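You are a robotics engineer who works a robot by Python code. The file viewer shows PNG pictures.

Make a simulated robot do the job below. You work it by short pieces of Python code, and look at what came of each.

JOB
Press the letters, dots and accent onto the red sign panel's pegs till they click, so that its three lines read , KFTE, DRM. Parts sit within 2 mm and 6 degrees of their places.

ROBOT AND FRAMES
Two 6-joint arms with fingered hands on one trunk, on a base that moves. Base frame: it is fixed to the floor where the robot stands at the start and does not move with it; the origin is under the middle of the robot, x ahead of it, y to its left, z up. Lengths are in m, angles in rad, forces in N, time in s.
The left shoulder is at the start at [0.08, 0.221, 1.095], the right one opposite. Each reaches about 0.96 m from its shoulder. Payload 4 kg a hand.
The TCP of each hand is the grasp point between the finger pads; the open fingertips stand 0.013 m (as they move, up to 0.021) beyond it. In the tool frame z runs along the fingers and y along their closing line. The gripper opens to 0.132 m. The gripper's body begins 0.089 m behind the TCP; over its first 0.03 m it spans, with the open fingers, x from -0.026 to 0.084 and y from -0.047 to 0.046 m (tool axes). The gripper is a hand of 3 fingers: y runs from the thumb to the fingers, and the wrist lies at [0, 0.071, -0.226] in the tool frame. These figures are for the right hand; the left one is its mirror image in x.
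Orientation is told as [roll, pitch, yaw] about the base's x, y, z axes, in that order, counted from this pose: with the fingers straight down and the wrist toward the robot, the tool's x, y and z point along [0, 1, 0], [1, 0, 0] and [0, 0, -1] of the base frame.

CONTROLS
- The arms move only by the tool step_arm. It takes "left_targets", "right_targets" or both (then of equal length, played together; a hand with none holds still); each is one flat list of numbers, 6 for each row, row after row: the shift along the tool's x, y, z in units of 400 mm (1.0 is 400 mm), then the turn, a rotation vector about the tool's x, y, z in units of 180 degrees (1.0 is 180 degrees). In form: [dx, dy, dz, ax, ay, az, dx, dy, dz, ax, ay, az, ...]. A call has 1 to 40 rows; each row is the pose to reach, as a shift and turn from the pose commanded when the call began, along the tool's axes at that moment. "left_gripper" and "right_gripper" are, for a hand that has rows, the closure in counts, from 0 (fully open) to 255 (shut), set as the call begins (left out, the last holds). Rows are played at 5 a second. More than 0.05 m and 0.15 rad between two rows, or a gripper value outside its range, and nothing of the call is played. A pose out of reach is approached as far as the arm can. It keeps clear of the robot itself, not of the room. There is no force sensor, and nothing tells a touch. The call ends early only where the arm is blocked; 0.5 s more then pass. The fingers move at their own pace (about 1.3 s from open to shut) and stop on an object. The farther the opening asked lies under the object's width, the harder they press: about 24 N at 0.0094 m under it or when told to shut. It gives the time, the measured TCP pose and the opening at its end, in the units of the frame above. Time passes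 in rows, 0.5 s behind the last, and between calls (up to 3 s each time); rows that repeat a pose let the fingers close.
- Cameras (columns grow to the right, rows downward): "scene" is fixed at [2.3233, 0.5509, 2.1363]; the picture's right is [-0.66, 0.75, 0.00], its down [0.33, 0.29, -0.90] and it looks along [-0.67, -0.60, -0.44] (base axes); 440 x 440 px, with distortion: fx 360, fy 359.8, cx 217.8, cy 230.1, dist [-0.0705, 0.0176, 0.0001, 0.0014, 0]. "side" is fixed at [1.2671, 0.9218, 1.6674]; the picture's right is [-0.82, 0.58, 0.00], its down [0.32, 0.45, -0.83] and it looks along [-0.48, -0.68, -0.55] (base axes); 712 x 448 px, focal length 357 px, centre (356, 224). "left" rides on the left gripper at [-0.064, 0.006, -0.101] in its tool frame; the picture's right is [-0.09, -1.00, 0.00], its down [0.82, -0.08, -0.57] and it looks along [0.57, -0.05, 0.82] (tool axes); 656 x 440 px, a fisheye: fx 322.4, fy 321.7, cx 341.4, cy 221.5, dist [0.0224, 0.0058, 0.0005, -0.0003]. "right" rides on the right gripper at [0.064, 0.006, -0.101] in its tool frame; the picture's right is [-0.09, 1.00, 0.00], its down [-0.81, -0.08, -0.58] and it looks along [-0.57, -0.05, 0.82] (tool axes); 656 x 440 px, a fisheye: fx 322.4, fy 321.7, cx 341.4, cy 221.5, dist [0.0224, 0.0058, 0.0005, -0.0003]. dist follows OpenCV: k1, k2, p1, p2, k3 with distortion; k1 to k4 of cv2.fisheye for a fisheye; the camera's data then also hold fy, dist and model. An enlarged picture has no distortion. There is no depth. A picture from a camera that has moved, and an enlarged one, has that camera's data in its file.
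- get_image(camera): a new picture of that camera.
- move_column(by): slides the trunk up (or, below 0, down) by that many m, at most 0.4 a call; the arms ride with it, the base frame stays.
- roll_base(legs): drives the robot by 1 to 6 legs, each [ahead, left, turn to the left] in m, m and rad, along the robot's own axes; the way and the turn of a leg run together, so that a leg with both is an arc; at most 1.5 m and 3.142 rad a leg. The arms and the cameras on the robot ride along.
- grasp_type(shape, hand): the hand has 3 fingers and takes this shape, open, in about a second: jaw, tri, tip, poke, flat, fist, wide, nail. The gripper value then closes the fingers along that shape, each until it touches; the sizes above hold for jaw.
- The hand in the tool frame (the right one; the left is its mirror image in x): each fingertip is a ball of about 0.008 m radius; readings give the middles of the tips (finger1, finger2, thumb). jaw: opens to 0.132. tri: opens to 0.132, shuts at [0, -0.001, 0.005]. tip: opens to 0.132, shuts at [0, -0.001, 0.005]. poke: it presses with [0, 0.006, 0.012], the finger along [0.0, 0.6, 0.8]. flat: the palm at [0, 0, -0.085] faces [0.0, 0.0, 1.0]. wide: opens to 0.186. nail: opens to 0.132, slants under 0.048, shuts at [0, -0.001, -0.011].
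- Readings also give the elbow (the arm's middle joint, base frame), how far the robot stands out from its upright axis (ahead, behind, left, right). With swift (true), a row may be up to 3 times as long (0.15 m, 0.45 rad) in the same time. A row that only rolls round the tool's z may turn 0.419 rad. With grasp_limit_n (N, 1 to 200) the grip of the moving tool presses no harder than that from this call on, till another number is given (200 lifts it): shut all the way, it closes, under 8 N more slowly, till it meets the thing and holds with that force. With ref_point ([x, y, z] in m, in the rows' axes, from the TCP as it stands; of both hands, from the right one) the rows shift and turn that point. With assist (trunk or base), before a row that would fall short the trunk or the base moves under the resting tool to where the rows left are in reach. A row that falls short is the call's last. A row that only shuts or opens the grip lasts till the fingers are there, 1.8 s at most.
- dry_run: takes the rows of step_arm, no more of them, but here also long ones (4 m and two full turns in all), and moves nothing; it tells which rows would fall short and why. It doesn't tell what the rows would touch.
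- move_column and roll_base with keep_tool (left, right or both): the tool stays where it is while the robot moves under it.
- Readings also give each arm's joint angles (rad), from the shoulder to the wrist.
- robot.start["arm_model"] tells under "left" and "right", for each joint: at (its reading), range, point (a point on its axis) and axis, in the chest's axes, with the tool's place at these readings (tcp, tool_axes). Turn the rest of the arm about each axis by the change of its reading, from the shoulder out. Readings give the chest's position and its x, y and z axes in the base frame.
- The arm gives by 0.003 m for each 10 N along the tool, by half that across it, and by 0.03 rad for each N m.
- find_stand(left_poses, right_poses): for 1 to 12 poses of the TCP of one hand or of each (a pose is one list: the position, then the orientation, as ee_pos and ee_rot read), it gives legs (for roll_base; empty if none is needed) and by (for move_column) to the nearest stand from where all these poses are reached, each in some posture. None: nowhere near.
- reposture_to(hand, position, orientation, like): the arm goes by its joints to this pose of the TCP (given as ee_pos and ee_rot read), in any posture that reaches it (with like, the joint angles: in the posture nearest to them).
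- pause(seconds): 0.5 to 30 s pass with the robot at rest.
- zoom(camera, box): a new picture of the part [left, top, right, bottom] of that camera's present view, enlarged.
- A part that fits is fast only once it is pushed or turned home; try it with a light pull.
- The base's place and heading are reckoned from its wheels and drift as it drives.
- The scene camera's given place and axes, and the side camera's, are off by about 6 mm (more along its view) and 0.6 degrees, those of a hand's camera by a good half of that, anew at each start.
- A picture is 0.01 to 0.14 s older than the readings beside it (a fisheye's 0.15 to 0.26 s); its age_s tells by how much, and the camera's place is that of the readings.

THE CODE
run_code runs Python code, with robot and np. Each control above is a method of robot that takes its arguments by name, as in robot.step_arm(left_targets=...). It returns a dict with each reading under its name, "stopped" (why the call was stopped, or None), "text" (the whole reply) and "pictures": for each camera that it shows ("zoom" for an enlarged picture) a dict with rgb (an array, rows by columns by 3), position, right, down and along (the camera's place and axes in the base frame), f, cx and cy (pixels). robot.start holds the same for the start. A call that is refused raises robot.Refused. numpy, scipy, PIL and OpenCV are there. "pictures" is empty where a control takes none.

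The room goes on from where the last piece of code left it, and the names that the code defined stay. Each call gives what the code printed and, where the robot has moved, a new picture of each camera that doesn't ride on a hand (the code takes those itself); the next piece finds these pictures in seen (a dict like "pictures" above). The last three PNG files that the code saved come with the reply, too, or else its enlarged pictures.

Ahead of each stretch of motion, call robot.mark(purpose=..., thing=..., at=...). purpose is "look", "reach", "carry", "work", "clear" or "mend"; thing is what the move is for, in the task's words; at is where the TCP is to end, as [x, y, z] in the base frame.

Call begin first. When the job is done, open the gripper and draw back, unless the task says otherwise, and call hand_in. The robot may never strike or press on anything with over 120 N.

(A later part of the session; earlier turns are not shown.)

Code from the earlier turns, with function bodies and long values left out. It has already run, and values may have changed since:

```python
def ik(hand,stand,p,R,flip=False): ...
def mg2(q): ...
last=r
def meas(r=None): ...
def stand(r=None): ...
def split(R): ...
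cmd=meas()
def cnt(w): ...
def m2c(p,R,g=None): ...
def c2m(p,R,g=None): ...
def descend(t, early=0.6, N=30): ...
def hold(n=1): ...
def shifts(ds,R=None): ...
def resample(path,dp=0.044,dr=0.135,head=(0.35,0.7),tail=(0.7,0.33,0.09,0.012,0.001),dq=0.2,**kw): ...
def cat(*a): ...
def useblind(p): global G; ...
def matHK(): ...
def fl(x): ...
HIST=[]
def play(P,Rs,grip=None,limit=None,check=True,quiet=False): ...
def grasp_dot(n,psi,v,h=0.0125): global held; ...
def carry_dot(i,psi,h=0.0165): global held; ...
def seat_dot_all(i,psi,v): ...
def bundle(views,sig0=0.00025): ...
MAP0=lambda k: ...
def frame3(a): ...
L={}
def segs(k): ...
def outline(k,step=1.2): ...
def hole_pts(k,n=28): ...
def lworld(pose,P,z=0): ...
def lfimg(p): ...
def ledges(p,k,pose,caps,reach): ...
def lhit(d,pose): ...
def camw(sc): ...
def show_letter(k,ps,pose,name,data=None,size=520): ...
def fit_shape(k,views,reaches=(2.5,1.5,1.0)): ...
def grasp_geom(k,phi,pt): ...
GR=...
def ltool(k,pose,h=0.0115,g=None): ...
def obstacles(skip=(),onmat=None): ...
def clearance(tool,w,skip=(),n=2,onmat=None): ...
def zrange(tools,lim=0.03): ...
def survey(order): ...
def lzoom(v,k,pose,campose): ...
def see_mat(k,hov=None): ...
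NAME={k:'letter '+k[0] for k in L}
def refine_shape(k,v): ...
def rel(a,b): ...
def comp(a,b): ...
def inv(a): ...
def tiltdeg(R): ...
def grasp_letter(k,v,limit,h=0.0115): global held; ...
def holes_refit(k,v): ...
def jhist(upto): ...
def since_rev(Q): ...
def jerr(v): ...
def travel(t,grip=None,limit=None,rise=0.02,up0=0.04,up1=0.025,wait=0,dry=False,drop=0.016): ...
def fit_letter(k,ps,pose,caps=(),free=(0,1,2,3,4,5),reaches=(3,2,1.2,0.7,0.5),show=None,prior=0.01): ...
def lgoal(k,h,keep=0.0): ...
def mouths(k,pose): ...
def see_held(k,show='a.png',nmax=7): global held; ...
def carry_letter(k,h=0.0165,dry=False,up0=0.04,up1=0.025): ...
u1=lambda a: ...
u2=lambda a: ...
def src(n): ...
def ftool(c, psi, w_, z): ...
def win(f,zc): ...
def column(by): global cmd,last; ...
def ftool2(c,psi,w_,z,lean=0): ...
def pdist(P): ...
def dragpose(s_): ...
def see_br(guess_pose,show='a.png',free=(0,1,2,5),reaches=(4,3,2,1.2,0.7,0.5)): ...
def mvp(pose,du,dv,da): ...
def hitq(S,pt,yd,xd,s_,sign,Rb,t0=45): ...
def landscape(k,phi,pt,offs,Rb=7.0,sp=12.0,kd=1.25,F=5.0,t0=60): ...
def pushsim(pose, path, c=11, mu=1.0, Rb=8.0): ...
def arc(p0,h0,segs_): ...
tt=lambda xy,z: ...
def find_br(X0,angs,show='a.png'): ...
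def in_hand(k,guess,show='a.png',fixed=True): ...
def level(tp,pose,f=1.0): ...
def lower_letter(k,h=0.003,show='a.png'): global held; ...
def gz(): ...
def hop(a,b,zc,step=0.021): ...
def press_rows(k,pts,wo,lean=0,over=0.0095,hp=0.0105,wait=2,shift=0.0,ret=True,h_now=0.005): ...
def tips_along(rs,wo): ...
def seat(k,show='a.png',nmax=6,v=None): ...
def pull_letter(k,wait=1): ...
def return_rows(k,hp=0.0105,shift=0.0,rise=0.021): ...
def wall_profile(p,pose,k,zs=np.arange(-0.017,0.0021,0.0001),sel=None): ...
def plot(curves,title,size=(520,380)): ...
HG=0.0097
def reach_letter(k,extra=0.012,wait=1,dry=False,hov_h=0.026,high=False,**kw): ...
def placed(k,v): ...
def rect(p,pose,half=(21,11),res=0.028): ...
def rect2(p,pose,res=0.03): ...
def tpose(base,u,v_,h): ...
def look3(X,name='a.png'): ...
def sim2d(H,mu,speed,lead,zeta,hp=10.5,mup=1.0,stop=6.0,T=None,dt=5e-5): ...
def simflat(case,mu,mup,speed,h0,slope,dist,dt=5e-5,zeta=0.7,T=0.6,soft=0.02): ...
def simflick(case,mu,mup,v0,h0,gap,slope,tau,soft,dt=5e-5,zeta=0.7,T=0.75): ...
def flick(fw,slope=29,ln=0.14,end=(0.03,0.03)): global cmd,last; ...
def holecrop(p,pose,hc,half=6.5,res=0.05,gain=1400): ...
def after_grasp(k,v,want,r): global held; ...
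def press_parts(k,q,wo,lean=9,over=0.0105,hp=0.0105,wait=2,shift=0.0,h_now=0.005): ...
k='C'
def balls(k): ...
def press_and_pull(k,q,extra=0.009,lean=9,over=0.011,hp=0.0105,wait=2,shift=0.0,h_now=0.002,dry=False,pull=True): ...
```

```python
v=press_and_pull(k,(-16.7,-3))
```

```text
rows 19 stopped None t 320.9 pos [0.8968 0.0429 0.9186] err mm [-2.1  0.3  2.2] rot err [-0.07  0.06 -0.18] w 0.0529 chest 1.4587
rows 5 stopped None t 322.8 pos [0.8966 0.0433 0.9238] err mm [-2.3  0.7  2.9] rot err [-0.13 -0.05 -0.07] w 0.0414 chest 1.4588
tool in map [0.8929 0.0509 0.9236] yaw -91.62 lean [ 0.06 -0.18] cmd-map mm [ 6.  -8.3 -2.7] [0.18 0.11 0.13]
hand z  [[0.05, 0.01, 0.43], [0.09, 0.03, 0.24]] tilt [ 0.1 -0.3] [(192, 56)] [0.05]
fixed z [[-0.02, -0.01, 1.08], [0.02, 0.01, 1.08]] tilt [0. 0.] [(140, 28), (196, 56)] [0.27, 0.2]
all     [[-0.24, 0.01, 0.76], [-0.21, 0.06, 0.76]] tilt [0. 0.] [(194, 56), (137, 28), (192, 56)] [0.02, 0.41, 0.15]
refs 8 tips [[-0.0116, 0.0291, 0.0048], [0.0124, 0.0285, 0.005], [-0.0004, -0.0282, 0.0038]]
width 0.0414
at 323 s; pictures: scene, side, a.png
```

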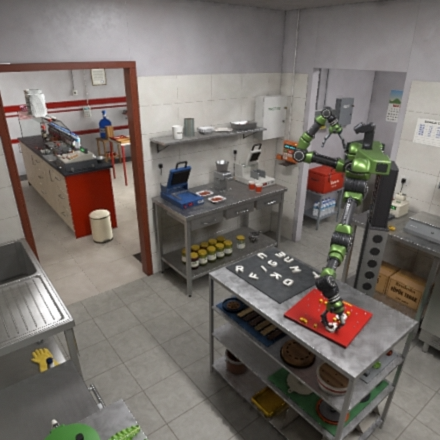

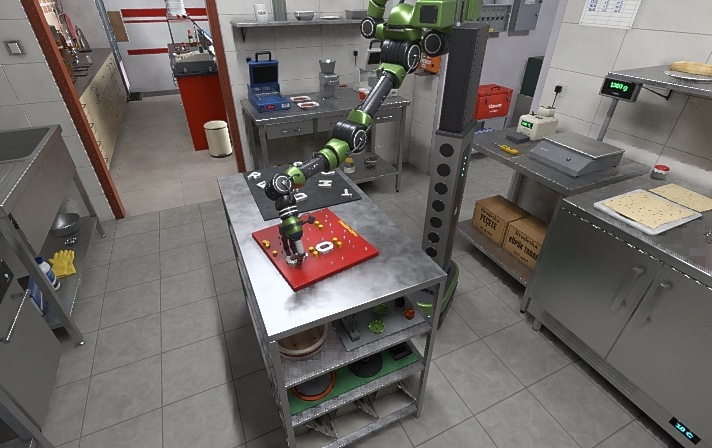

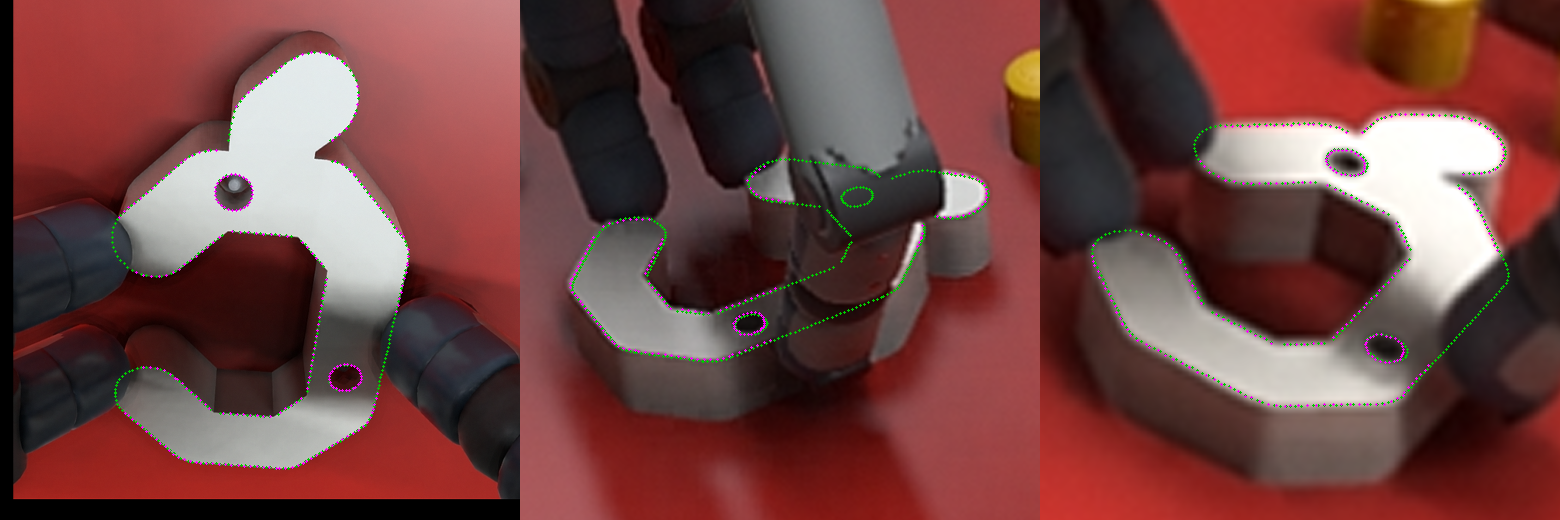

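```python
placed('C',v)
def grasp2(k,v,limit,h=HG,wo=None,early=0.6,dp=0.014,head=(0.6,),g=None):
    want=ltool(k,v['letter'],h,g);t=m2c(*want)
    play(*resample(descend(t,early=early),dp=dp,head=head,tail=(0.5,0.1)),grip=None if wo is None else cnt(wo),quiet=True)
    r=play(*hold(1),grip=255,limit=limit)
    w=after_grasp(k,v,want,r);balls(k);return w
k='I';rs=reach_letter(k,wait=0,dry=True);print(len(rs[0]))
```

```text
0 [0.8989 0.0426 0.9281] yaw -91 lean 0 [ 1.3711  0.8026  0.6613 -0.6996 -1.3189 -1.7032]
2 [0.8892 0.0197 0.953 ] yaw -95 lean 0 [ 1.3407  0.6971  0.928  -0.6747 -1.4238 -1.8324]
4 [ 0.8557 -0.0591  0.9625] yaw -108 lean 0 [ 1.2251  0.4957  1.2993 -0.6379 -1.4933 -2.0235]
6 [ 0.8205 -0.1422  0.9662] yaw -123 lean 0 [ 1.0847  0.3477  1.5405 -0.5954 -1.5045 -2.1708]
8 [ 0.7858 -0.2239  0.9672] yaw -139 lean 0 [ 0.9291  0.2425  1.6949 -0.5452 -1.4854 -2.2934]
10 [ 0.7529 -0.3012  0.9666] yaw -154 lean 0 [ 0.7712  0.1784  1.7797 -0.4898 -1.4492 -2.4005]
12 [ 0.7211 -0.3763  0.9645] yaw -170 lean 0 [ 0.6152  0.1511  1.8092 -0.4285 -1.4019 -2.5029]
14 [ 0.6891 -0.4517  0.9606] yaw 174 lean 0 [ 0.4642  0.1592  1.7872 -0.3603 -1.3442 -2.6073]
16 [ 0.6601 -0.52    0.954 ] yaw 160 lean 0 [ 0.3381  0.1957  1.7195 -0.2942 -1.2796 -2.7034]
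18 [ 0.6472 -0.5504  0.9439] yaw 154 lean 0 [ 0.2863  0.217   1.6607 -0.2654 -1.2301 -2.742 ]
20 [ 0.6472 -0.5504  0.9313] yaw 154 lean 0 [ 0.2863  0.2109  1.6316 -0.2689 -1.1961 -2.7321]
22 [ 0.6472 -0.5504  0.9287] yaw 154 lean 0 [ 0.2863  0.2098  1.6255 -0.2697 -1.1891 -2.73  ]
23 [ 0.6472 -0.5504  0.9286] yaw 154 lean 0 [ 0.2863  0.2097  1.6253 -0.2697 -1.1889 -2.73  ]
every row is in reach
left fingertips at the last pose, as now bent (base frame): [[0.625, -0.527, 0.925], [0.614, -0.548, 0.925], [0.671, -0.563, 0.926]]
24
at 323 s; pictures: scene, side
```

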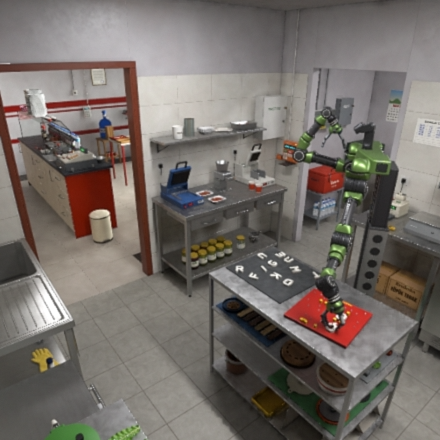

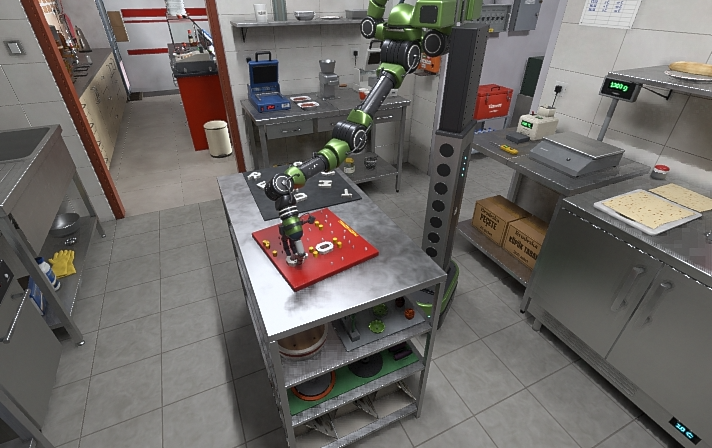

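```python
v=reach_letter(k,extra=0.049-GR[k]['w'],wait=0);holes_refit(k,v);refine_shape(k,v)
print(L[k]['nodes'].round(1).tolist(),grasp_geom(k,-90,(0,0)))
```

```text
rows 24 stopped None t 328.3 pos [ 0.6461 -0.5504  0.9298] err mm [-1.1 -0.   1.2] rot err [ 0.23 -0.05  0.13] w 0.0494 chest 1.4584
seen I.0:0.04 I.1:0.03 U2.0:0.08 U2.1:0.03 E.0:0.05 E.1:0.07 F.0:0.08 R.0:0.19 F.1:0.03
tool in map [ 0.6422 -0.5391  0.9319] yaw 154.04 lean [0.2  0.05] cmd-map mm [  5.  -11.3  -3.3] [-0.2  -0.05  0.01]
letter seen off by mm [-0.06 -0.07 -0.09] [ 0.    0.   -0.04] {'n': [(60, 56)], 'res': [0.11], 'grow': [0.31, -0.02]}
hover off by [-0.1 -0.6  0. ]
holes moved [[0.01, 0.05], [0.03, 0.01]] spacing 35.77 pegs 35.8
goal angle -1.21
on plane: off [-0.01 -0.01  0.  ] -0.02 nodes moved 0.38 r 6.14
free fit off [-0.19 -0.49 -1.12] [-1.16  0.25 -0.08] {'n': [(68, 56)], 'res': [0.06], 'grow': [0.09, -0.03]}
[[0.0, -23.7], [-0.0, 23.6]] {'phi': -90, 'c': array([0.5125, 0.    ]), 'w': np.float64(0.010925000000005234), 'ang': (0, 0, 0), 'df': np.float64(0.0)}
at 328 s; pictures: scene, side, a.png
```

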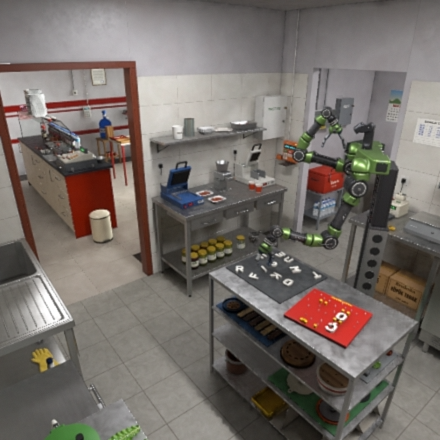

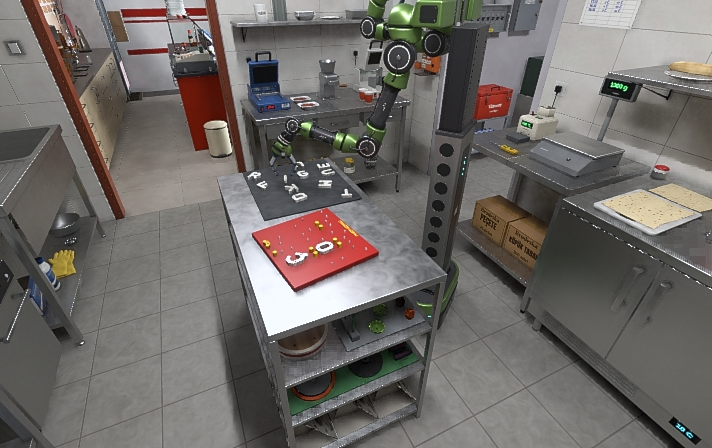

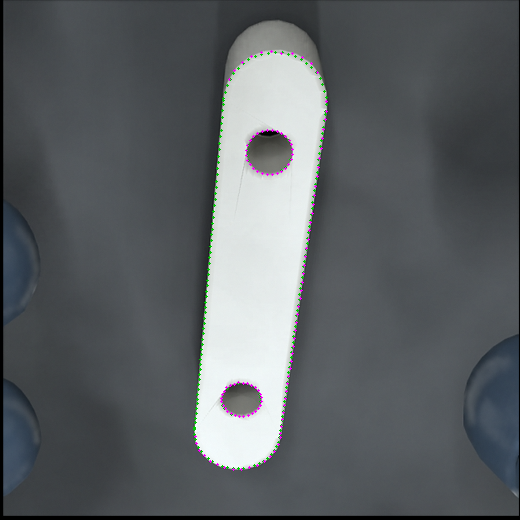

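```python
w=grasp2(k,v,4,HG,wo=0.024)
rs=carry_letter(k,dry=True);print(len(rs[0]))
```

```text
rows 1 stopped None t 331.0 pos [ 0.6449 -0.5503  0.9058] err mm [-2.4 -0.6  3.2] rot err [-0.19  0.17  0.13] w 0.0101 chest 1.4584
tool in map [ 0.6433 -0.5386  0.9067] yaw 154.07 lean [-0.27  0.11] cmd-map mm [  4.1 -11.1  -4.1] [ 0.07 -0.16 -0.02]
off wanted [ 1.  -0.2  0.8] 9 tips [[-0.0121, 0.0128, 0.0056], [0.0123, 0.0119, 0.0053], [-0.0002, -0.0137, 0.0042]]
letter moved [ 0.82 -0.82 -0.43] [-1.8 -1.6  3.6] {'n': [(89, 56)], 'res': [0.05], 'grow': [0.06, -0.01]}
ball centres over its bottom [10.5 10.6 10.8] width 0.0101
balls [[12.8, -13.5, -3.3], [13.3, 10.9, -3.2], [-13.0, -0.0, -3.0]] gap [-1.3 -0.7 -1. ] normals deg [   0.    0. -180.]
0 [ 0.6473 -0.5497  0.9116] yaw 154 lean 0 [ 0.2936  0.1995  1.5898 -0.2691 -1.1399 -2.7229]
2 [ 0.6627 -0.5175  0.9434] yaw 161 lean 0 [ 0.3514  0.1877  1.6991 -0.2964 -1.2503 -2.6879]
4 [ 0.6965 -0.4464  0.9537] yaw 177 lean 1 [ 0.4885  0.1636  1.762  -0.3693 -1.3305 -2.57  ]
6 [ 0.7297 -0.3768  0.959 ] yaw -167 lean 1 [ 0.6317  0.1718  1.7686 -0.4339 -1.3957 -2.4578]
8 [ 0.763  -0.3068  0.9622] yaw -152 lean 1 [ 0.7786  0.2127  1.7252 -0.4912 -1.4524 -2.3477]
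10 [ 0.7974 -0.2346  0.9638] yaw -136 lean 1 [ 0.9259  0.2881  1.6267 -0.5421 -1.4988 -2.2326]
12 [ 0.8337 -0.1581  0.9637] yaw -120 lean 2 [ 1.0704  0.4033  1.4566 -0.5869 -1.5276 -2.1011]
14 [ 0.8722 -0.0773  0.9604] yaw -104 lean 2 [ 1.2063  0.5708  1.1778 -0.6235 -1.5205 -1.9349]
16 [ 0.8943 -0.0308  0.9539] yaw -96 lean 2 [ 1.276   0.7033  0.9291 -0.6411 -1.4772 -1.8084]
18 [ 0.8976 -0.0241  0.9405] yaw -95 lean 2 [ 1.2856  0.7317  0.8387 -0.6467 -1.435  -1.7626]
20 [ 0.8976 -0.0241  0.934 ] yaw -95 lean 2 [ 1.2856  0.7353  0.8131 -0.6486 -1.4175 -1.7491]
22 [ 0.8976 -0.0241  0.9333] yaw -95 lean 2 [ 1.2856  0.7357  0.8105 -0.6488 -1.4157 -1.7478]
every row is in reach
left fingertips at the last pose, as now bent (base frame): [[0.882, -0.036, 0.931], [0.906, -0.037, 0.931], [0.896, -0.01, 0.931]]
23
at 331 s; pictures: scene, side, b.png
```

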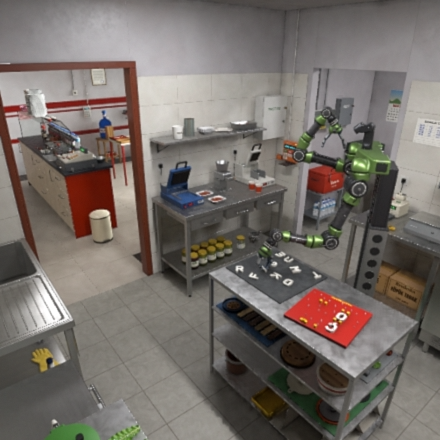

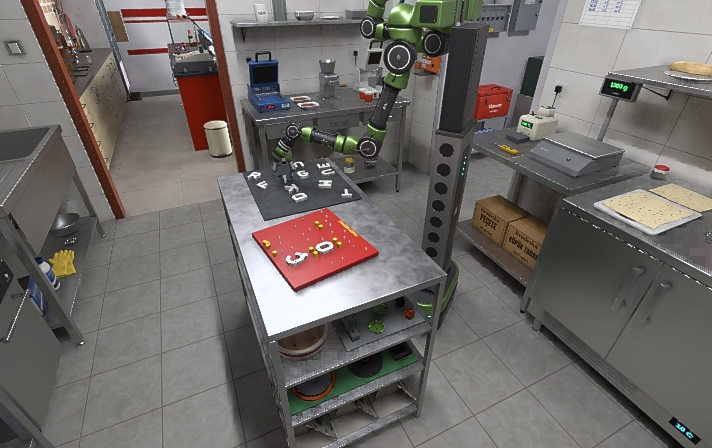

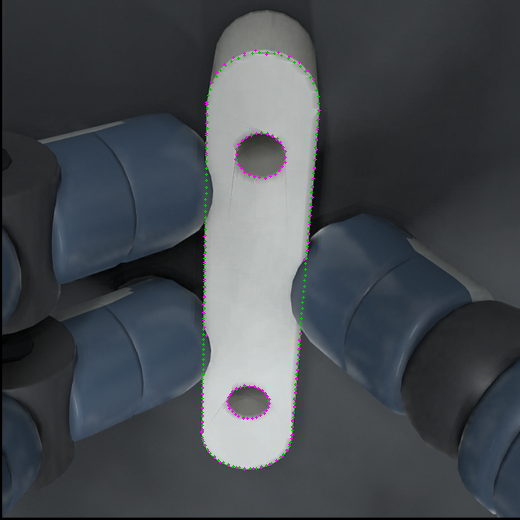

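```python
v=carry_letter(k);print(last['left_gripper_width']);balls(k)
```

```text
rows 23 stopped None t 336.7 pos [ 0.8955 -0.0229  0.937 ] err mm [-2.1  1.2  3.7] rot err [0.04 0.1  0.06] w 0.0097 chest 1.4574
tool in map [ 0.8934 -0.0152  0.9366] yaw -94.79 lean [-2.25  0.72] cmd-map mm [ 4.2 -8.9 -3.3] [ 0.04 -0.01  0.06]
hand: mouths-pegs [[0.66, 0.9, 18.46], [0.61, 0.81, 17.3]] tilt [0.7 1.8] {'n': [(80, 56)], 'res': [0.03], 'grow': [-0.03, 0.0]}
all:  mouths-pegs [[0.4, 0.7, 18.87], [0.35, 0.6, 17.6]] tilt [-0.1  2. ] {'n': [(80, 56), (51, 28), (101, 56)], 'res': [0.05, 0.29, 0.21], 'grow': [-0.05, 0.01, 0.12, 0.03, -0.03, 0.09]}
refs 3 slid in hand [-0.87 -0.03 -1.55] static offset [ 5.9 -8.4 -3.1] tips [[-0.0121, 0.0128, 0.0056], [0.0119, 0.0108, 0.0057], [-0.0002, -0.0137, 0.0042]]
0.0097
balls [[12.9, -12.5, -5.3], [12.3, 11.6, -4.9], [-12.9, 1.0, -4.5]] gap [-1.1 -1.6 -1.1] normals deg [   0.    0. -180.]
at 337 s; pictures: scene, side, a.png
```

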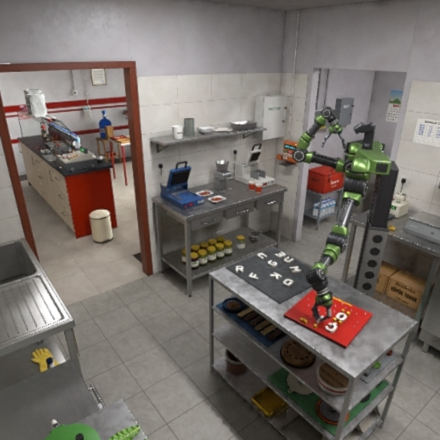

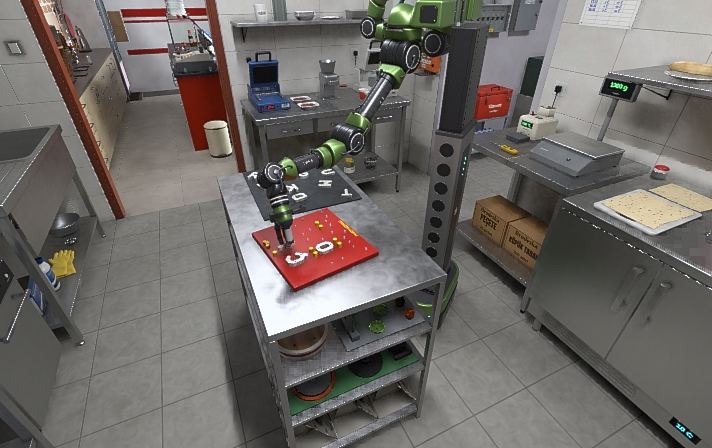

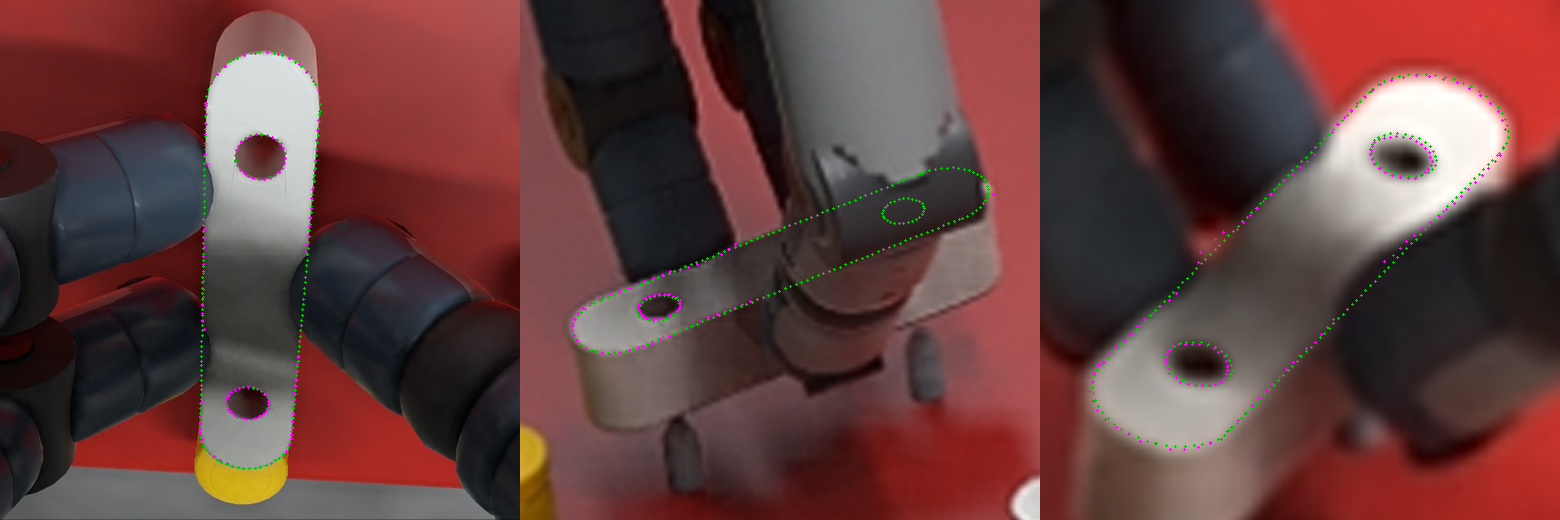

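```python
v=lower_letter(k,0.0022);print(last['left_gripper_width'],(meas()[0]-cmd[0])*1000)
rs=press_and_pull(k,(0,0),dry=True)
```

```text
tool in map [ 0.8919 -0.0161  0.9209] yaw -94.86 lean [-2.18 -1.16] cmd-map mm [ 4.8 -8.6 -3.6] [ 0.12 -0.16  0.26]
hand: mouths-pegs [[0.7, -0.01, 0.84], [0.67, -0.07, 1.37]] tilt [ 1.  -0.9] {'n': [(88, 56)], 'res': [0.05], 'grow': [0.06, -0.03]}
all:  mouths-pegs [[-0.02, 0.22, 2.0], [-0.06, 0.12, 2.17]] tilt [ 1.8 -0.3] {'n': [(87, 56), (48, 28), (99, 56)], 'res': [0.03, 0.29, 0.19], 'grow': [0.0, -0.0, -0.05, 0.04, -0.01, 0.03]}
refs 3 slid in hand [ 0.45 -0.06  0.51] static offset [ 5.9 -8.4 -3.1] tips [[-0.0121, 0.0128, 0.0056], [0.0119, 0.0108, 0.0057], [-0.0002, -0.0137, 0.0042]]
0.0097 [-1.5844  0.6628  3.3965]
[0.  0.  0.2] [(13.8, 'C', 'th'), (16.4, ('p', 31), 'f2')] 0.3
[0. 0. 1.] [(14.2, 'C', 'th'), (16.8, ('p', 31), 'f2')] 0.3
[ 0.   0.  12.3] [(20.6, 'C', 'th'), (23.0, ('p', 31), 'f2')] 0.33
[-0.  -4.9 18.4] [(23.3, ('p', 31), 'f2'), (27.4, 'C', 'th')] 0.34
[ -0.  -13.3  20.4] [(20.9, ('p', 31), 'f2'), (30.6, ('D', 30), 'th')] 0.32
[ -0.  -18.2  17.7] [(17.1, ('p', 31), 'f2'), (28.7, 'br', 'f2')] 0.3
[ -0.  -18.2  10.7] [(11.1, ('p', 31), 'f2'), (25.8, 'br', 'f2')] 0.28
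[ -0.  -18.2   3.9] [(6.3, ('p', 31), 'f2'), (24.0, 'br', 'f2')] 0.26
[ -0.  -18.2   2.7] [(5.7, ('p', 31), 'f2'), (23.7, 'br', 'f2')] 0.26
[ -0.  -18.2   3.3] [(6.0, ('p', 31), 'f2'), (23.8, 'br', 'f2')] 0.26
[ -0.  -18.2  12.2] [(12.4, ('p', 31), 'f2'), (26.4, 'br', 'f2')] 0.28
[  0.  -15.   19.7] [(19.7, ('p', 31), 'f2'), (30.5, ('D', 30), 'th')] 0.31
[ 0.2 -8.9 19.5] [(22.1, ('p', 31), 'f2'), (30.4, ('D', 30), 'f2')] 0.3
[ 0.3 -2.7 18.1] [(24.8, ('p', 31), 'f2'), (26.0, ('D', 30), 'f2')] 0.3
[ 0.4  0.5 13.3] [(21.6, 'C', 'th'), (22.8, ('D', 30), 'f2')] 0.28
[0.4 0.5 5. ] [(17.2, 'C', 'th'), (19.7, ('p', 31), 'f2')] 0.26
[0.4 0.5 0. ] [(14.7, 'C', 'th'), (16.9, ('p', 31), 'f2')] 0.24
[ 0.4  0.5 -1. ] [(14.2, 'C', 'th'), (16.3, ('p', 31), 'f2')] 0.24
at 338 s; pictures: scene, side, a.png
```

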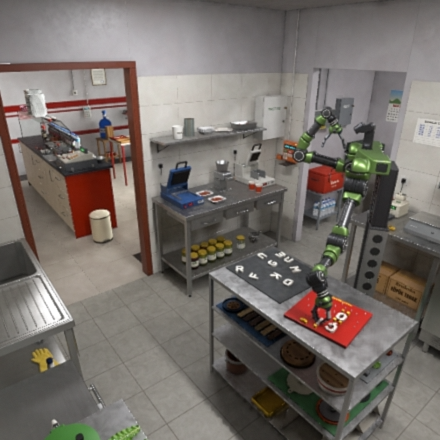

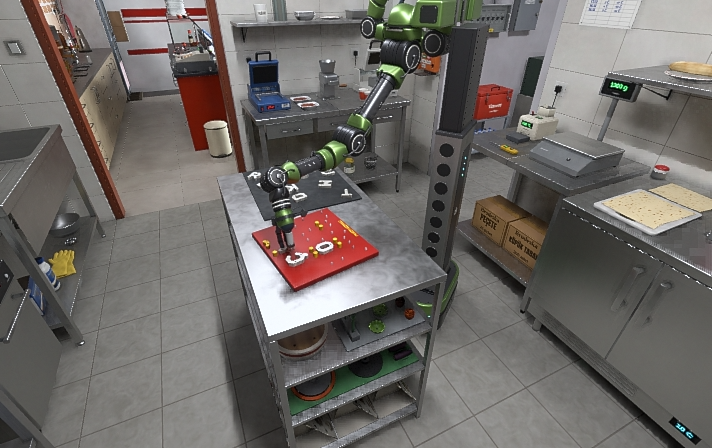

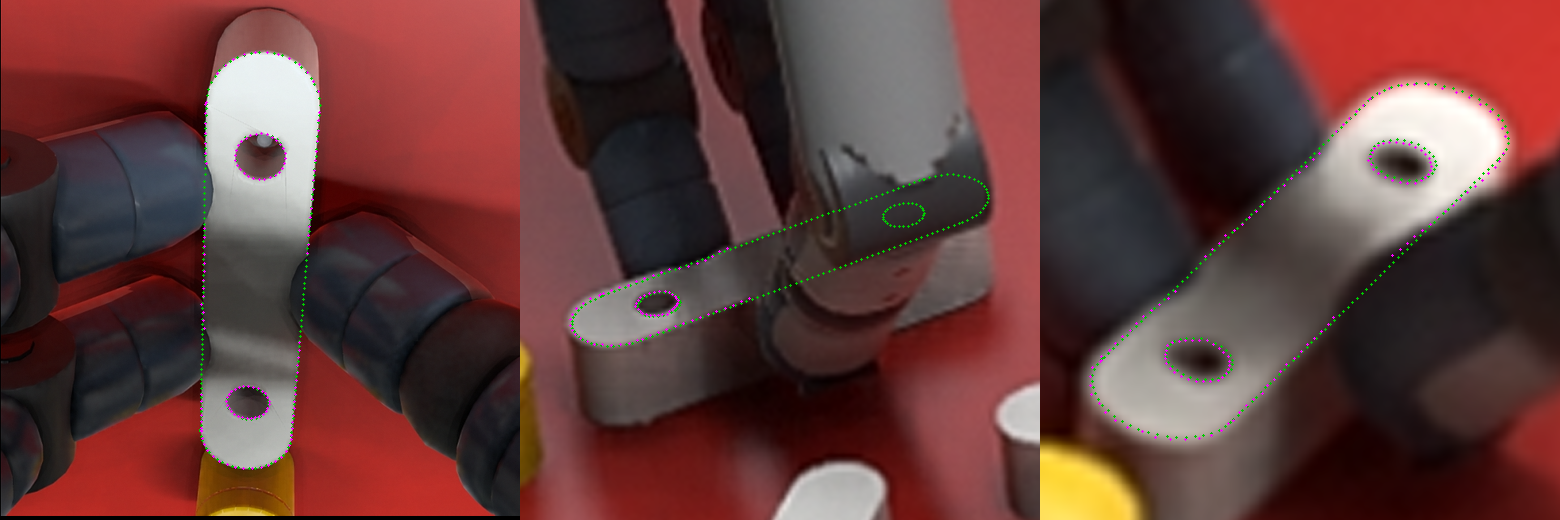

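```python
v=press_and_pull(k,(0,0))
```

```text
rows 18 stopped None t 343.0 pos [ 0.8949 -0.0226  0.9185] err mm [-2.1  1.7  2.2] rot err [-0.12 -0.02  0.25] w 0.0188 chest 1.4574
rows 5 stopped None t 345.2 pos [ 0.8941 -0.0229  0.923 ] err mm [-2.9  1.4  2.2] rot err [-0.12 -0.02  0.25] w 0.0069 chest 1.4575
tool in map [ 0.8916 -0.0156  0.924 ] yaw -90.77 lean [-0.04 -0.05] cmd-map mm [ 5.4 -8.7 -3.1] [ 0.16 -0.11 -0.18]
hand z  [[-0.28, 0.91, 4.92], [-0.31, 0.97, 4.11]] tilt [3.9 1.2] [(88, 56)] [0.08]
fixed z [[0.01, -0.0, 3.84], [-0.01, 0.0, 3.84]] tilt [0. 0.] [(55, 28), (92, 56)] [0.19, 0.18]
all     [[0.05, 0.48, 4.29], [0.01, 0.49, 3.77]] tilt [1.5 0.8] [(58, 56), (54, 28), (95, 56)] [0.04, 0.24, 0.18]
refs 3 tips [[-0.0117, 0.0127, 0.0061], [0.012, 0.013, 0.0068], [-0.0002, -0.0127, 0.0037]]
width 0.0069
at 345 s; pictures: scene, side, a.png
```

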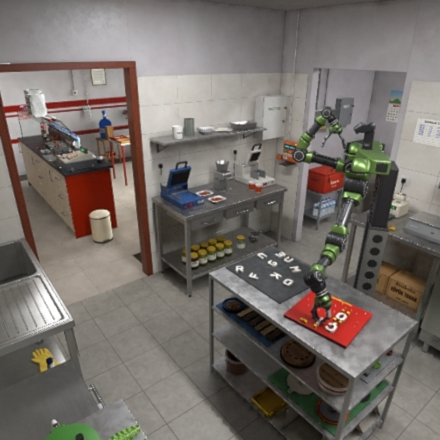

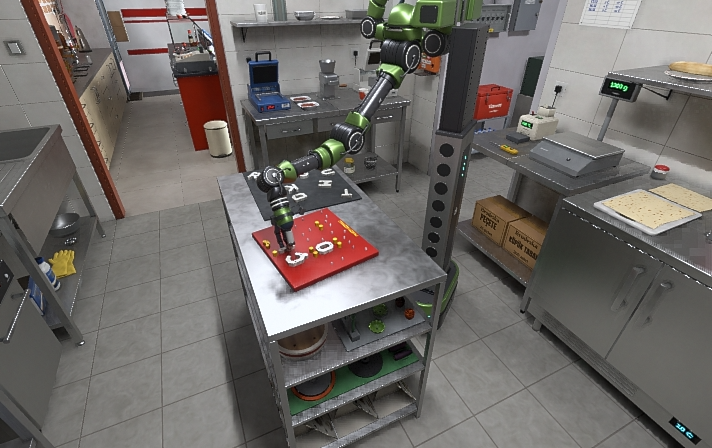

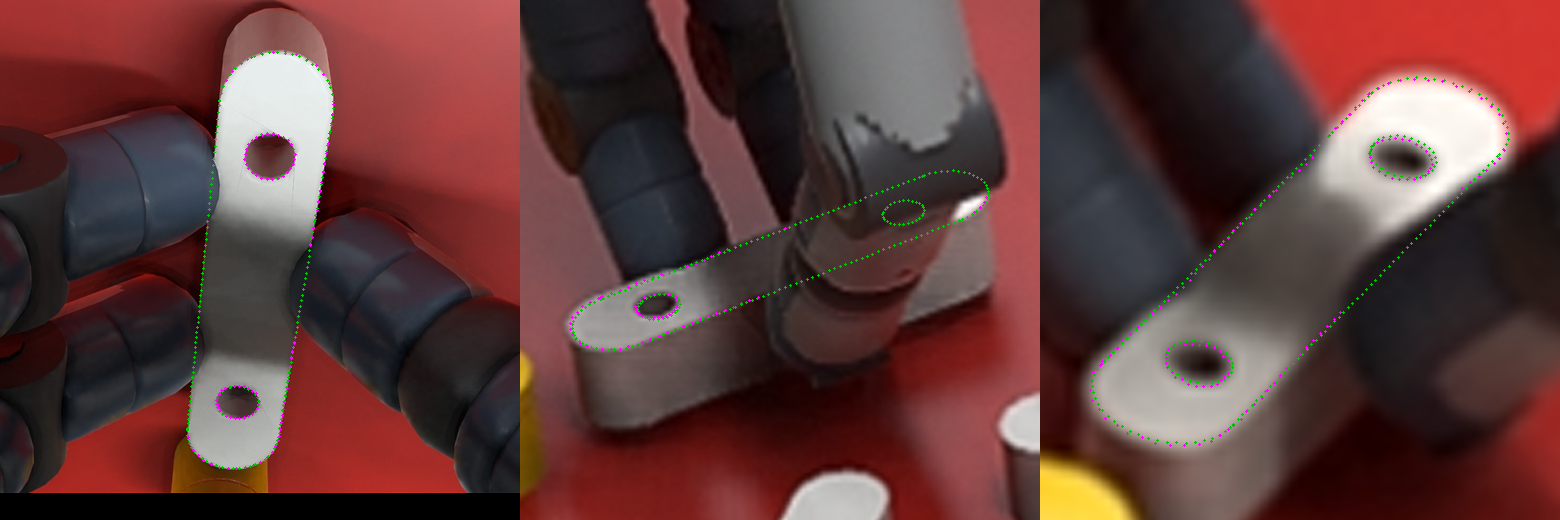

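```python
held=rel(v['tool'],v['letter'])
robot.mark(purpose='mend',thing=NAME[k],at=fl(cmd[0]-[0,0,0.006]))
play(*shifts([(0,0,-3),(0,0,-5.5),(0,0,-6.3)]))
v=seat(k);held=rel(v['tool'],v['letter']);balls(k)
```

```text
rows 3 stopped None t 346.1 pos [ 0.8953 -0.0215  0.9194] err mm [-1.7  2.8  4.9] rot err [-0.12 -0.02  0.25] w 0.0072 chest 1.4579
tool in map [ 0.8916 -0.0158  0.9202] yaw -90.78 lean [-0.06 -0.06] cmd-map mm [ 5.4 -8.5 -5.7] [ 0.18 -0.1  -0.16]
hand z  [[-0.13, -0.29, 1.1], [-0.16, -0.29, 0.75]] tilt [-1.2  0.6] [(59, 56)] [0.07]
fixed z [[0.01, -0.0, 1.19], [-0.01, 0.0, 1.19]] tilt [0. 0.] [(53, 28), (91, 56)] [0.18, 0.16]
all     [[-0.17, 0.41, 1.21], [-0.21, 0.19, 0.96]] tilt [1.3 0.4] [(59, 56), (53, 28), (92, 56)] [0.03, 0.24, 0.16]
refs 3 tips [[-0.0123, 0.0116, 0.0055], [0.012, 0.0118, 0.0054], [-0.0002, -0.0127, 0.0037]]
balls [[12.5, -12.6, -4.4], [12.3, 11.7, -4.1], [-12.0, -0.9, -3.1]] gap [-1.5 -1.7 -2. ] normals deg [   0.    0. -180.]
at 346 s; pictures: scene, side, a.png
```

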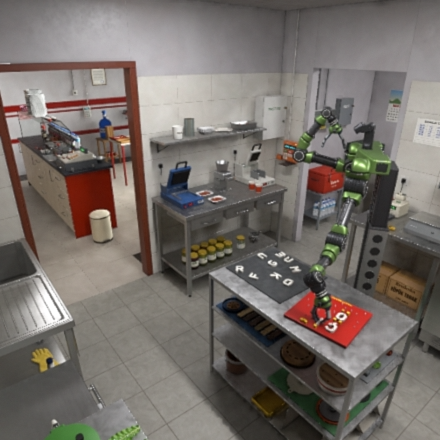

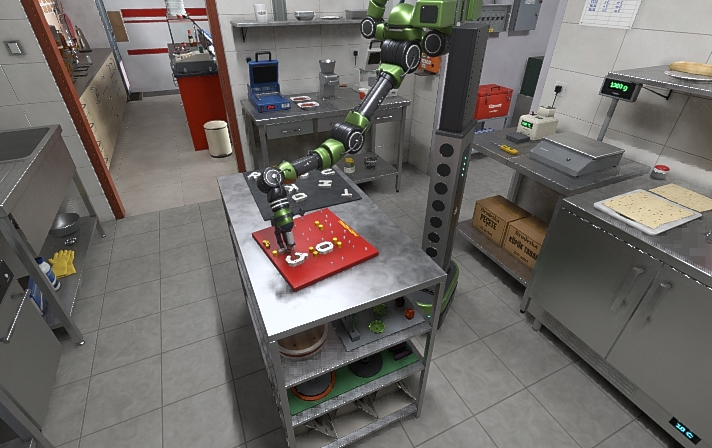

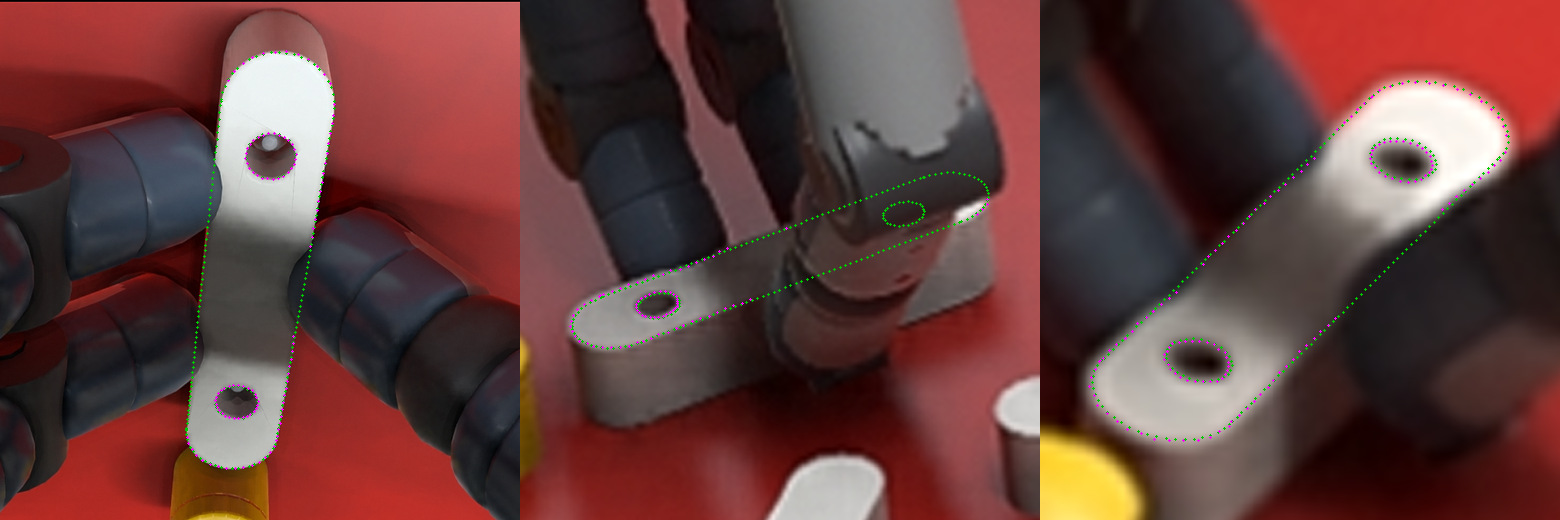

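```python
for P,Rs,s,t in HIST:
    if t<279: print('%.1f'%t,len(P),'end',P[-1].round(4),'zmin %.4f zmax %.4f'%(P[:,2].min(),P[:,2].max()),'yaw %.0f'%np.degrees(split(Rs[-1])[0]))
```

```text
116.5 5 end [0.8302 0.0269 0.9214] zmin 0.9169 zmax 0.9214 yaw 144
123.4 26 end [ 0.4415 -0.6512  0.9326] zmin 0.9217 zmax 0.9693 yaw 68
124.5 4 end [ 0.4405 -0.6494  0.9063] zmin 0.9063 zmax 0.9255 yaw 68
125.9 1 end [ 0.4405 -0.6494  0.9063] zmin 0.9063 zmax 0.9063 yaw 68
131.8 25 end [0.8324 0.055  0.9346] zmin 0.9153 zmax 0.9679 yaw 137
133.3 5 end [0.8323 0.0539 0.9208] zmin 0.9208 zmax 0.9330 yaw 137
138.1 18 end [0.8324 0.0557 0.9181] zmin 0.9181 zmax 0.9404 yaw 137
140.0 5 end [0.8324 0.0557 0.9226] zmin 0.9181 zmax 0.9226 yaw 137
145.9 23 end [ 0.7839 -0.6123  0.9328] zmin 0.9229 zmax 0.9700 yaw 106
147.0 4 end [ 0.7833 -0.6106  0.9056] zmin 0.9056 zmax 0.9254 yaw 106
148.3 1 end [ 0.7833 -0.6106  0.9056] zmin 0.9056 zmax 0.9056 yaw 106
152.6 21 end [ 0.9434 -0.0261  0.9344] zmin 0.9144 zmax 0.9675 yaw 177
153.9 5 end [ 0.9444 -0.0248  0.9194] zmin 0.9194 zmax 0.9326 yaw 177
158.7 18 end [ 0.944  -0.024   0.9161] zmin 0.9161 zmax 0.9384 yaw 177
160.4 5 end [ 0.944  -0.024   0.9206] zmin 0.9161 zmax 0.9206 yaw 177
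165.0 18 end [ 0.7981 -0.4479  0.9308] zmin 0.9209 zmax 0.9680 yaw 118
166.2 4 end [ 0.799  -0.4453  0.9036] zmin 0.9036 zmax 0.9234 yaw 118
167.6 1 end [ 0.799  -0.4453  0.9036] zmin 0.9036 zmax 0.9036 yaw 118
171.7 18 end [ 0.9398 -0.0899  0.932 ] zmin 0.9119 zmax 0.9635 yaw -180
174.5 12 end [ 0.9699 -0.2261  0.9974] zmin 0.9443 zmax 0.9974 yaw 116
179.6 16 end [ 0.9767 -0.2671  0.9036] zmin 0.9036 zmax 0.9271 yaw 115
183.0 17 end [ 0.9103 -0.2946  0.9254] zmin 0.9049 zmax 0.9254 yaw 59
189.2 30 end [ 0.8994 -0.2471  0.9068] zmin 0.9068 zmax 0.9369 yaw 160
191.3 8 end [ 0.8992 -0.2635  0.9258] zmin 0.9068 zmax 0.9258 yaw 160
193.4 8 end [ 0.9273 -0.2704  0.9186] zmin 0.9186 zmax 0.9282 yaw 158
194.8 5 end [ 0.9252 -0.2639  0.8935] zmin 0.8935 zmax 0.9139 yaw 152
196.1 1 end [ 0.9252 -0.2639  0.8935] zmin 0.8935 zmax 0.8935 yaw 152
197.3 5 end [ 0.9252 -0.2639  0.9028] zmin 0.8950 zmax 0.9028 yaw 152
200.3 13 end [ 0.9417 -0.0847  0.9302] zmin 0.9107 zmax 0.9457 yaw 159
201.7 6 end [ 0.9418 -0.0836  0.9185] zmin 0.9185 zmax 0.9291 yaw 159
208.1 25 end [ 0.9416 -0.0836  0.9162] zmin 0.9162 zmax 0.9388 yaw 162
210.2 6 end [ 0.9416 -0.0836  0.9207] zmin 0.9162 zmax 0.9207 yaw 162
212.3 10 end [ 0.9416 -0.0836  0.9164] zmin 0.9164 zmax 0.9302 yaw 162
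215.9 11 end [ 0.9206 -0.0845  0.9125] zmin 0.9125 zmax 0.9359 yaw 162
217.3 4 end [ 0.9206 -0.0845  0.9075] zmin 0.9075 zmax 0.9100 yaw 162
219.2 8 end [ 0.9418 -0.0843  0.9162] zmin 0.9149 zmax 0.9352 yaw 162
221.6 6 end [ 0.9418 -0.0843  0.9207] zmin 0.9162 zmax 0.9207 yaw 162
222.9 6 end [ 0.9418 -0.0843  0.9389] zmin 0.9247 zmax 0.9389 yaw 162
224.6 6 end [ 0.9413 -0.0848  0.9174] zmin 0.9174 zmax 0.9367 yaw 163
227.1 7 end [ 0.9212 -0.0841  0.9334] zmin 0.9176 zmax 0.9362 yaw 162
229.3 8 end [ 0.9212 -0.0841  0.9399] zmin 0.9139 zmax 0.9399 yaw 162
234.5 16 end [ 0.8043 -0.3826  0.9287] zmin 0.9287 zmax 1.0285 yaw 112
235.7 4 end [ 0.8033 -0.3817  0.9016] zmin 0.9016 zmax 0.9213 yaw 113
236.9 1 end [ 0.8033 -0.3817  0.9016] zmin 0.9016 zmax 0.9016 yaw 113
244.7 38 end [0.7874 0.0439 0.9321] zmin 0.9104 zmax 0.9629 yaw -91
246.2 6 end [0.7868 0.0454 0.9174] zmin 0.9174 zmax 0.9307 yaw -91
248.9 9 end [0.7612 0.0073 0.9377] zmin 0.9176 zmax 0.9410 yaw -91
251.3 11 end [0.8077 0.0063 0.9377] zmin 0.9235 zmax 0.9425 yaw -91
253.1 8 end [0.7859 0.0453 0.9167] zmin 0.9167 zmax 0.9406 yaw -91
255.1 5 end [0.7859 0.0453 0.9212] zmin 0.9167 zmax 0.9212 yaw -91
260.4 19 end [ 0.9414 -0.0973  0.9399] zmin 0.9215 zmax 0.9538 yaw -164
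262.0 5 end [ 0.9416 -0.0964  0.9164] zmin 0.9164 zmax 0.9361 yaw -164
263.2 1 end [ 0.9416 -0.0964  0.9164] zmin 0.9164 zmax 0.9164 yaw -164
264.7 6 end [ 0.9416 -0.0964  0.935 ] zmin 0.9184 zmax 0.9350 yaw -164
268.4 17 end [ 0.827  -0.3186  0.9021] zmin 0.9021 zmax 0.9422 yaw -83
272.0 11 end [ 0.823  -0.3513  0.9147] zmin 0.9017 zmax 0.9147 yaw -84
273.5 7 end [ 0.8156 -0.3421  0.9026] zmin 0.9026 zmax 0.9169 yaw -100
276.5 7 end [ 0.8163 -0.3456  0.904 ] zmin 0.9040 zmax 0.9332 yaw -95
at 346 s; pictures: none, as the robot has not moved
```

```python
robot.mark(purpose='mend',thing=NAME[k],at=fl(cmd[0]+[0,0,0.018]))
play(*shifts([(0,0,4),(0,0,12),(0,0,26),(0,0,42),(0,0,52),(0,0,52),(0,0,42),(0,0,28),(0,0,20),(0,0,17.6),(0,0,17.3)]))
useblind(c2m(*cmd)[0]) if False else None
v=see_held(k);print(last['left_gripper_width']);balls(k)
```

```text
rows 11 stopped None t 348.3 pos [ 0.8946 -0.0243  0.9343] err mm [-2.4 -0.   2.5] rot err [-0.12 -0.02  0.25] w 0.0001 chest 1.4578
tool in map [ 0.891  -0.0162  0.9367] yaw -90.75 lean [-0.13 -0.02] cmd-map mm [ 6.1 -8.1 -4.9] [ 0.25 -0.14 -0.2 ]
hand: mouths-pegs [[-21.56, -3.77, 52.8], [-23.17, -0.74, 42.52]] tilt [ 3.  16.7] {'n': [(19, 24)], 'res': [0.23], 'grow': [0.11, 0.31]}
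all:  mouths-pegs [[-21.85, -8.38, 54.51], [-23.83, -4.43, 43.28]] tilt [-12.7  16.5] {'n': [(19, 30), (6, 0), (20, 0)], 'res': [0.11, 0.55, 0.11], 'grow': [-0.02, -0.05, -0.46, 0.0, -0.02, 0.0]}
refs 4 slid in hand [-18.05   3.28 -30.39] static offset [ 5.9 -8.4 -3.1] tips [[-0.0122, 0.0035, 0.0045], [0.0119, 0.0044, 0.0049], [0.0004, -0.0053, 0.0046]]
0.0001
balls [[-4.5, 15.6, -30.3], [0.3, 38.4, -24.0], [-11.0, 28.4, -24.9]] gap [-9.5  0.8 -2. ] normals deg [-180.   89.  156.]
at 348 s; pictures: scene, side, a.png
```

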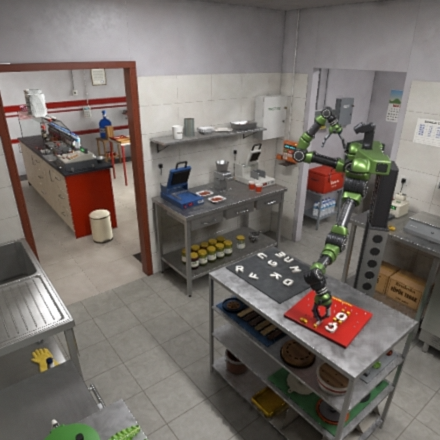

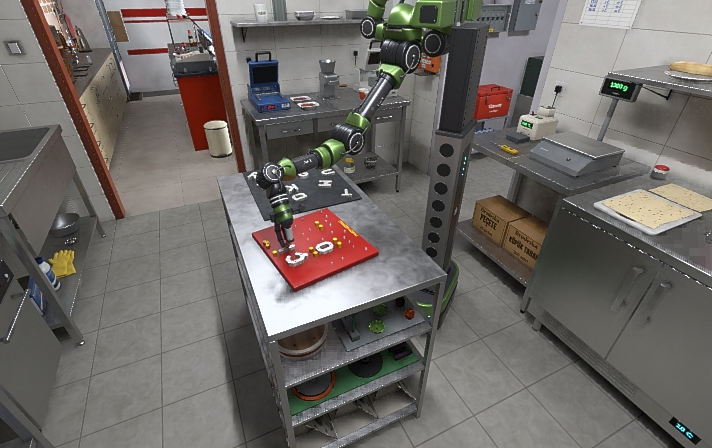

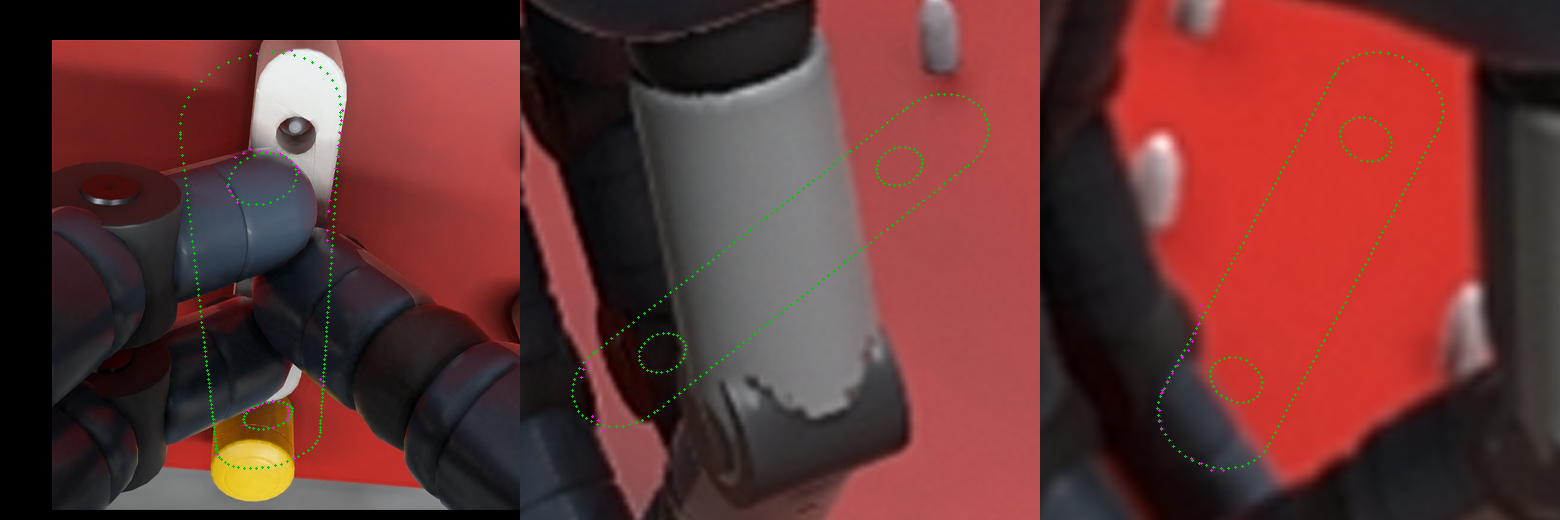

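```python
v=seat(k)
```

```text
tool in map [ 0.891  -0.0162  0.9367] yaw -90.75 lean [-0.11 -0.03] cmd-map mm [ 6.1 -8.1 -4.9] [ 0.23 -0.13 -0.2 ]
hand z  [[-0.07, -2.32, 1.34], [-0.09, -2.33, 1.25]] tilt [-9.7  0.3] [(41, 17)] [0.27]
fixed z [[0.01, -0.0, 1.23], [-0.01, 0.0, 1.23]] tilt [0. 0.] [(66, 49), (39, 28)] [0.13, 0.17]
all     [[-0.2, -0.42, 1.2], [-0.23, -0.65, 1.15]] tilt [-2.2  0.1] [(36, 19), (66, 49), (38, 28)] [0.1, 0.17, 0.17]
refs 4 tips [[-0.0122, 0.0035, 0.0045], [0.0119, 0.0044, 0.0049], [0.0004, -0.0053, 0.0046]]
at 348 s; pictures: a.png
```

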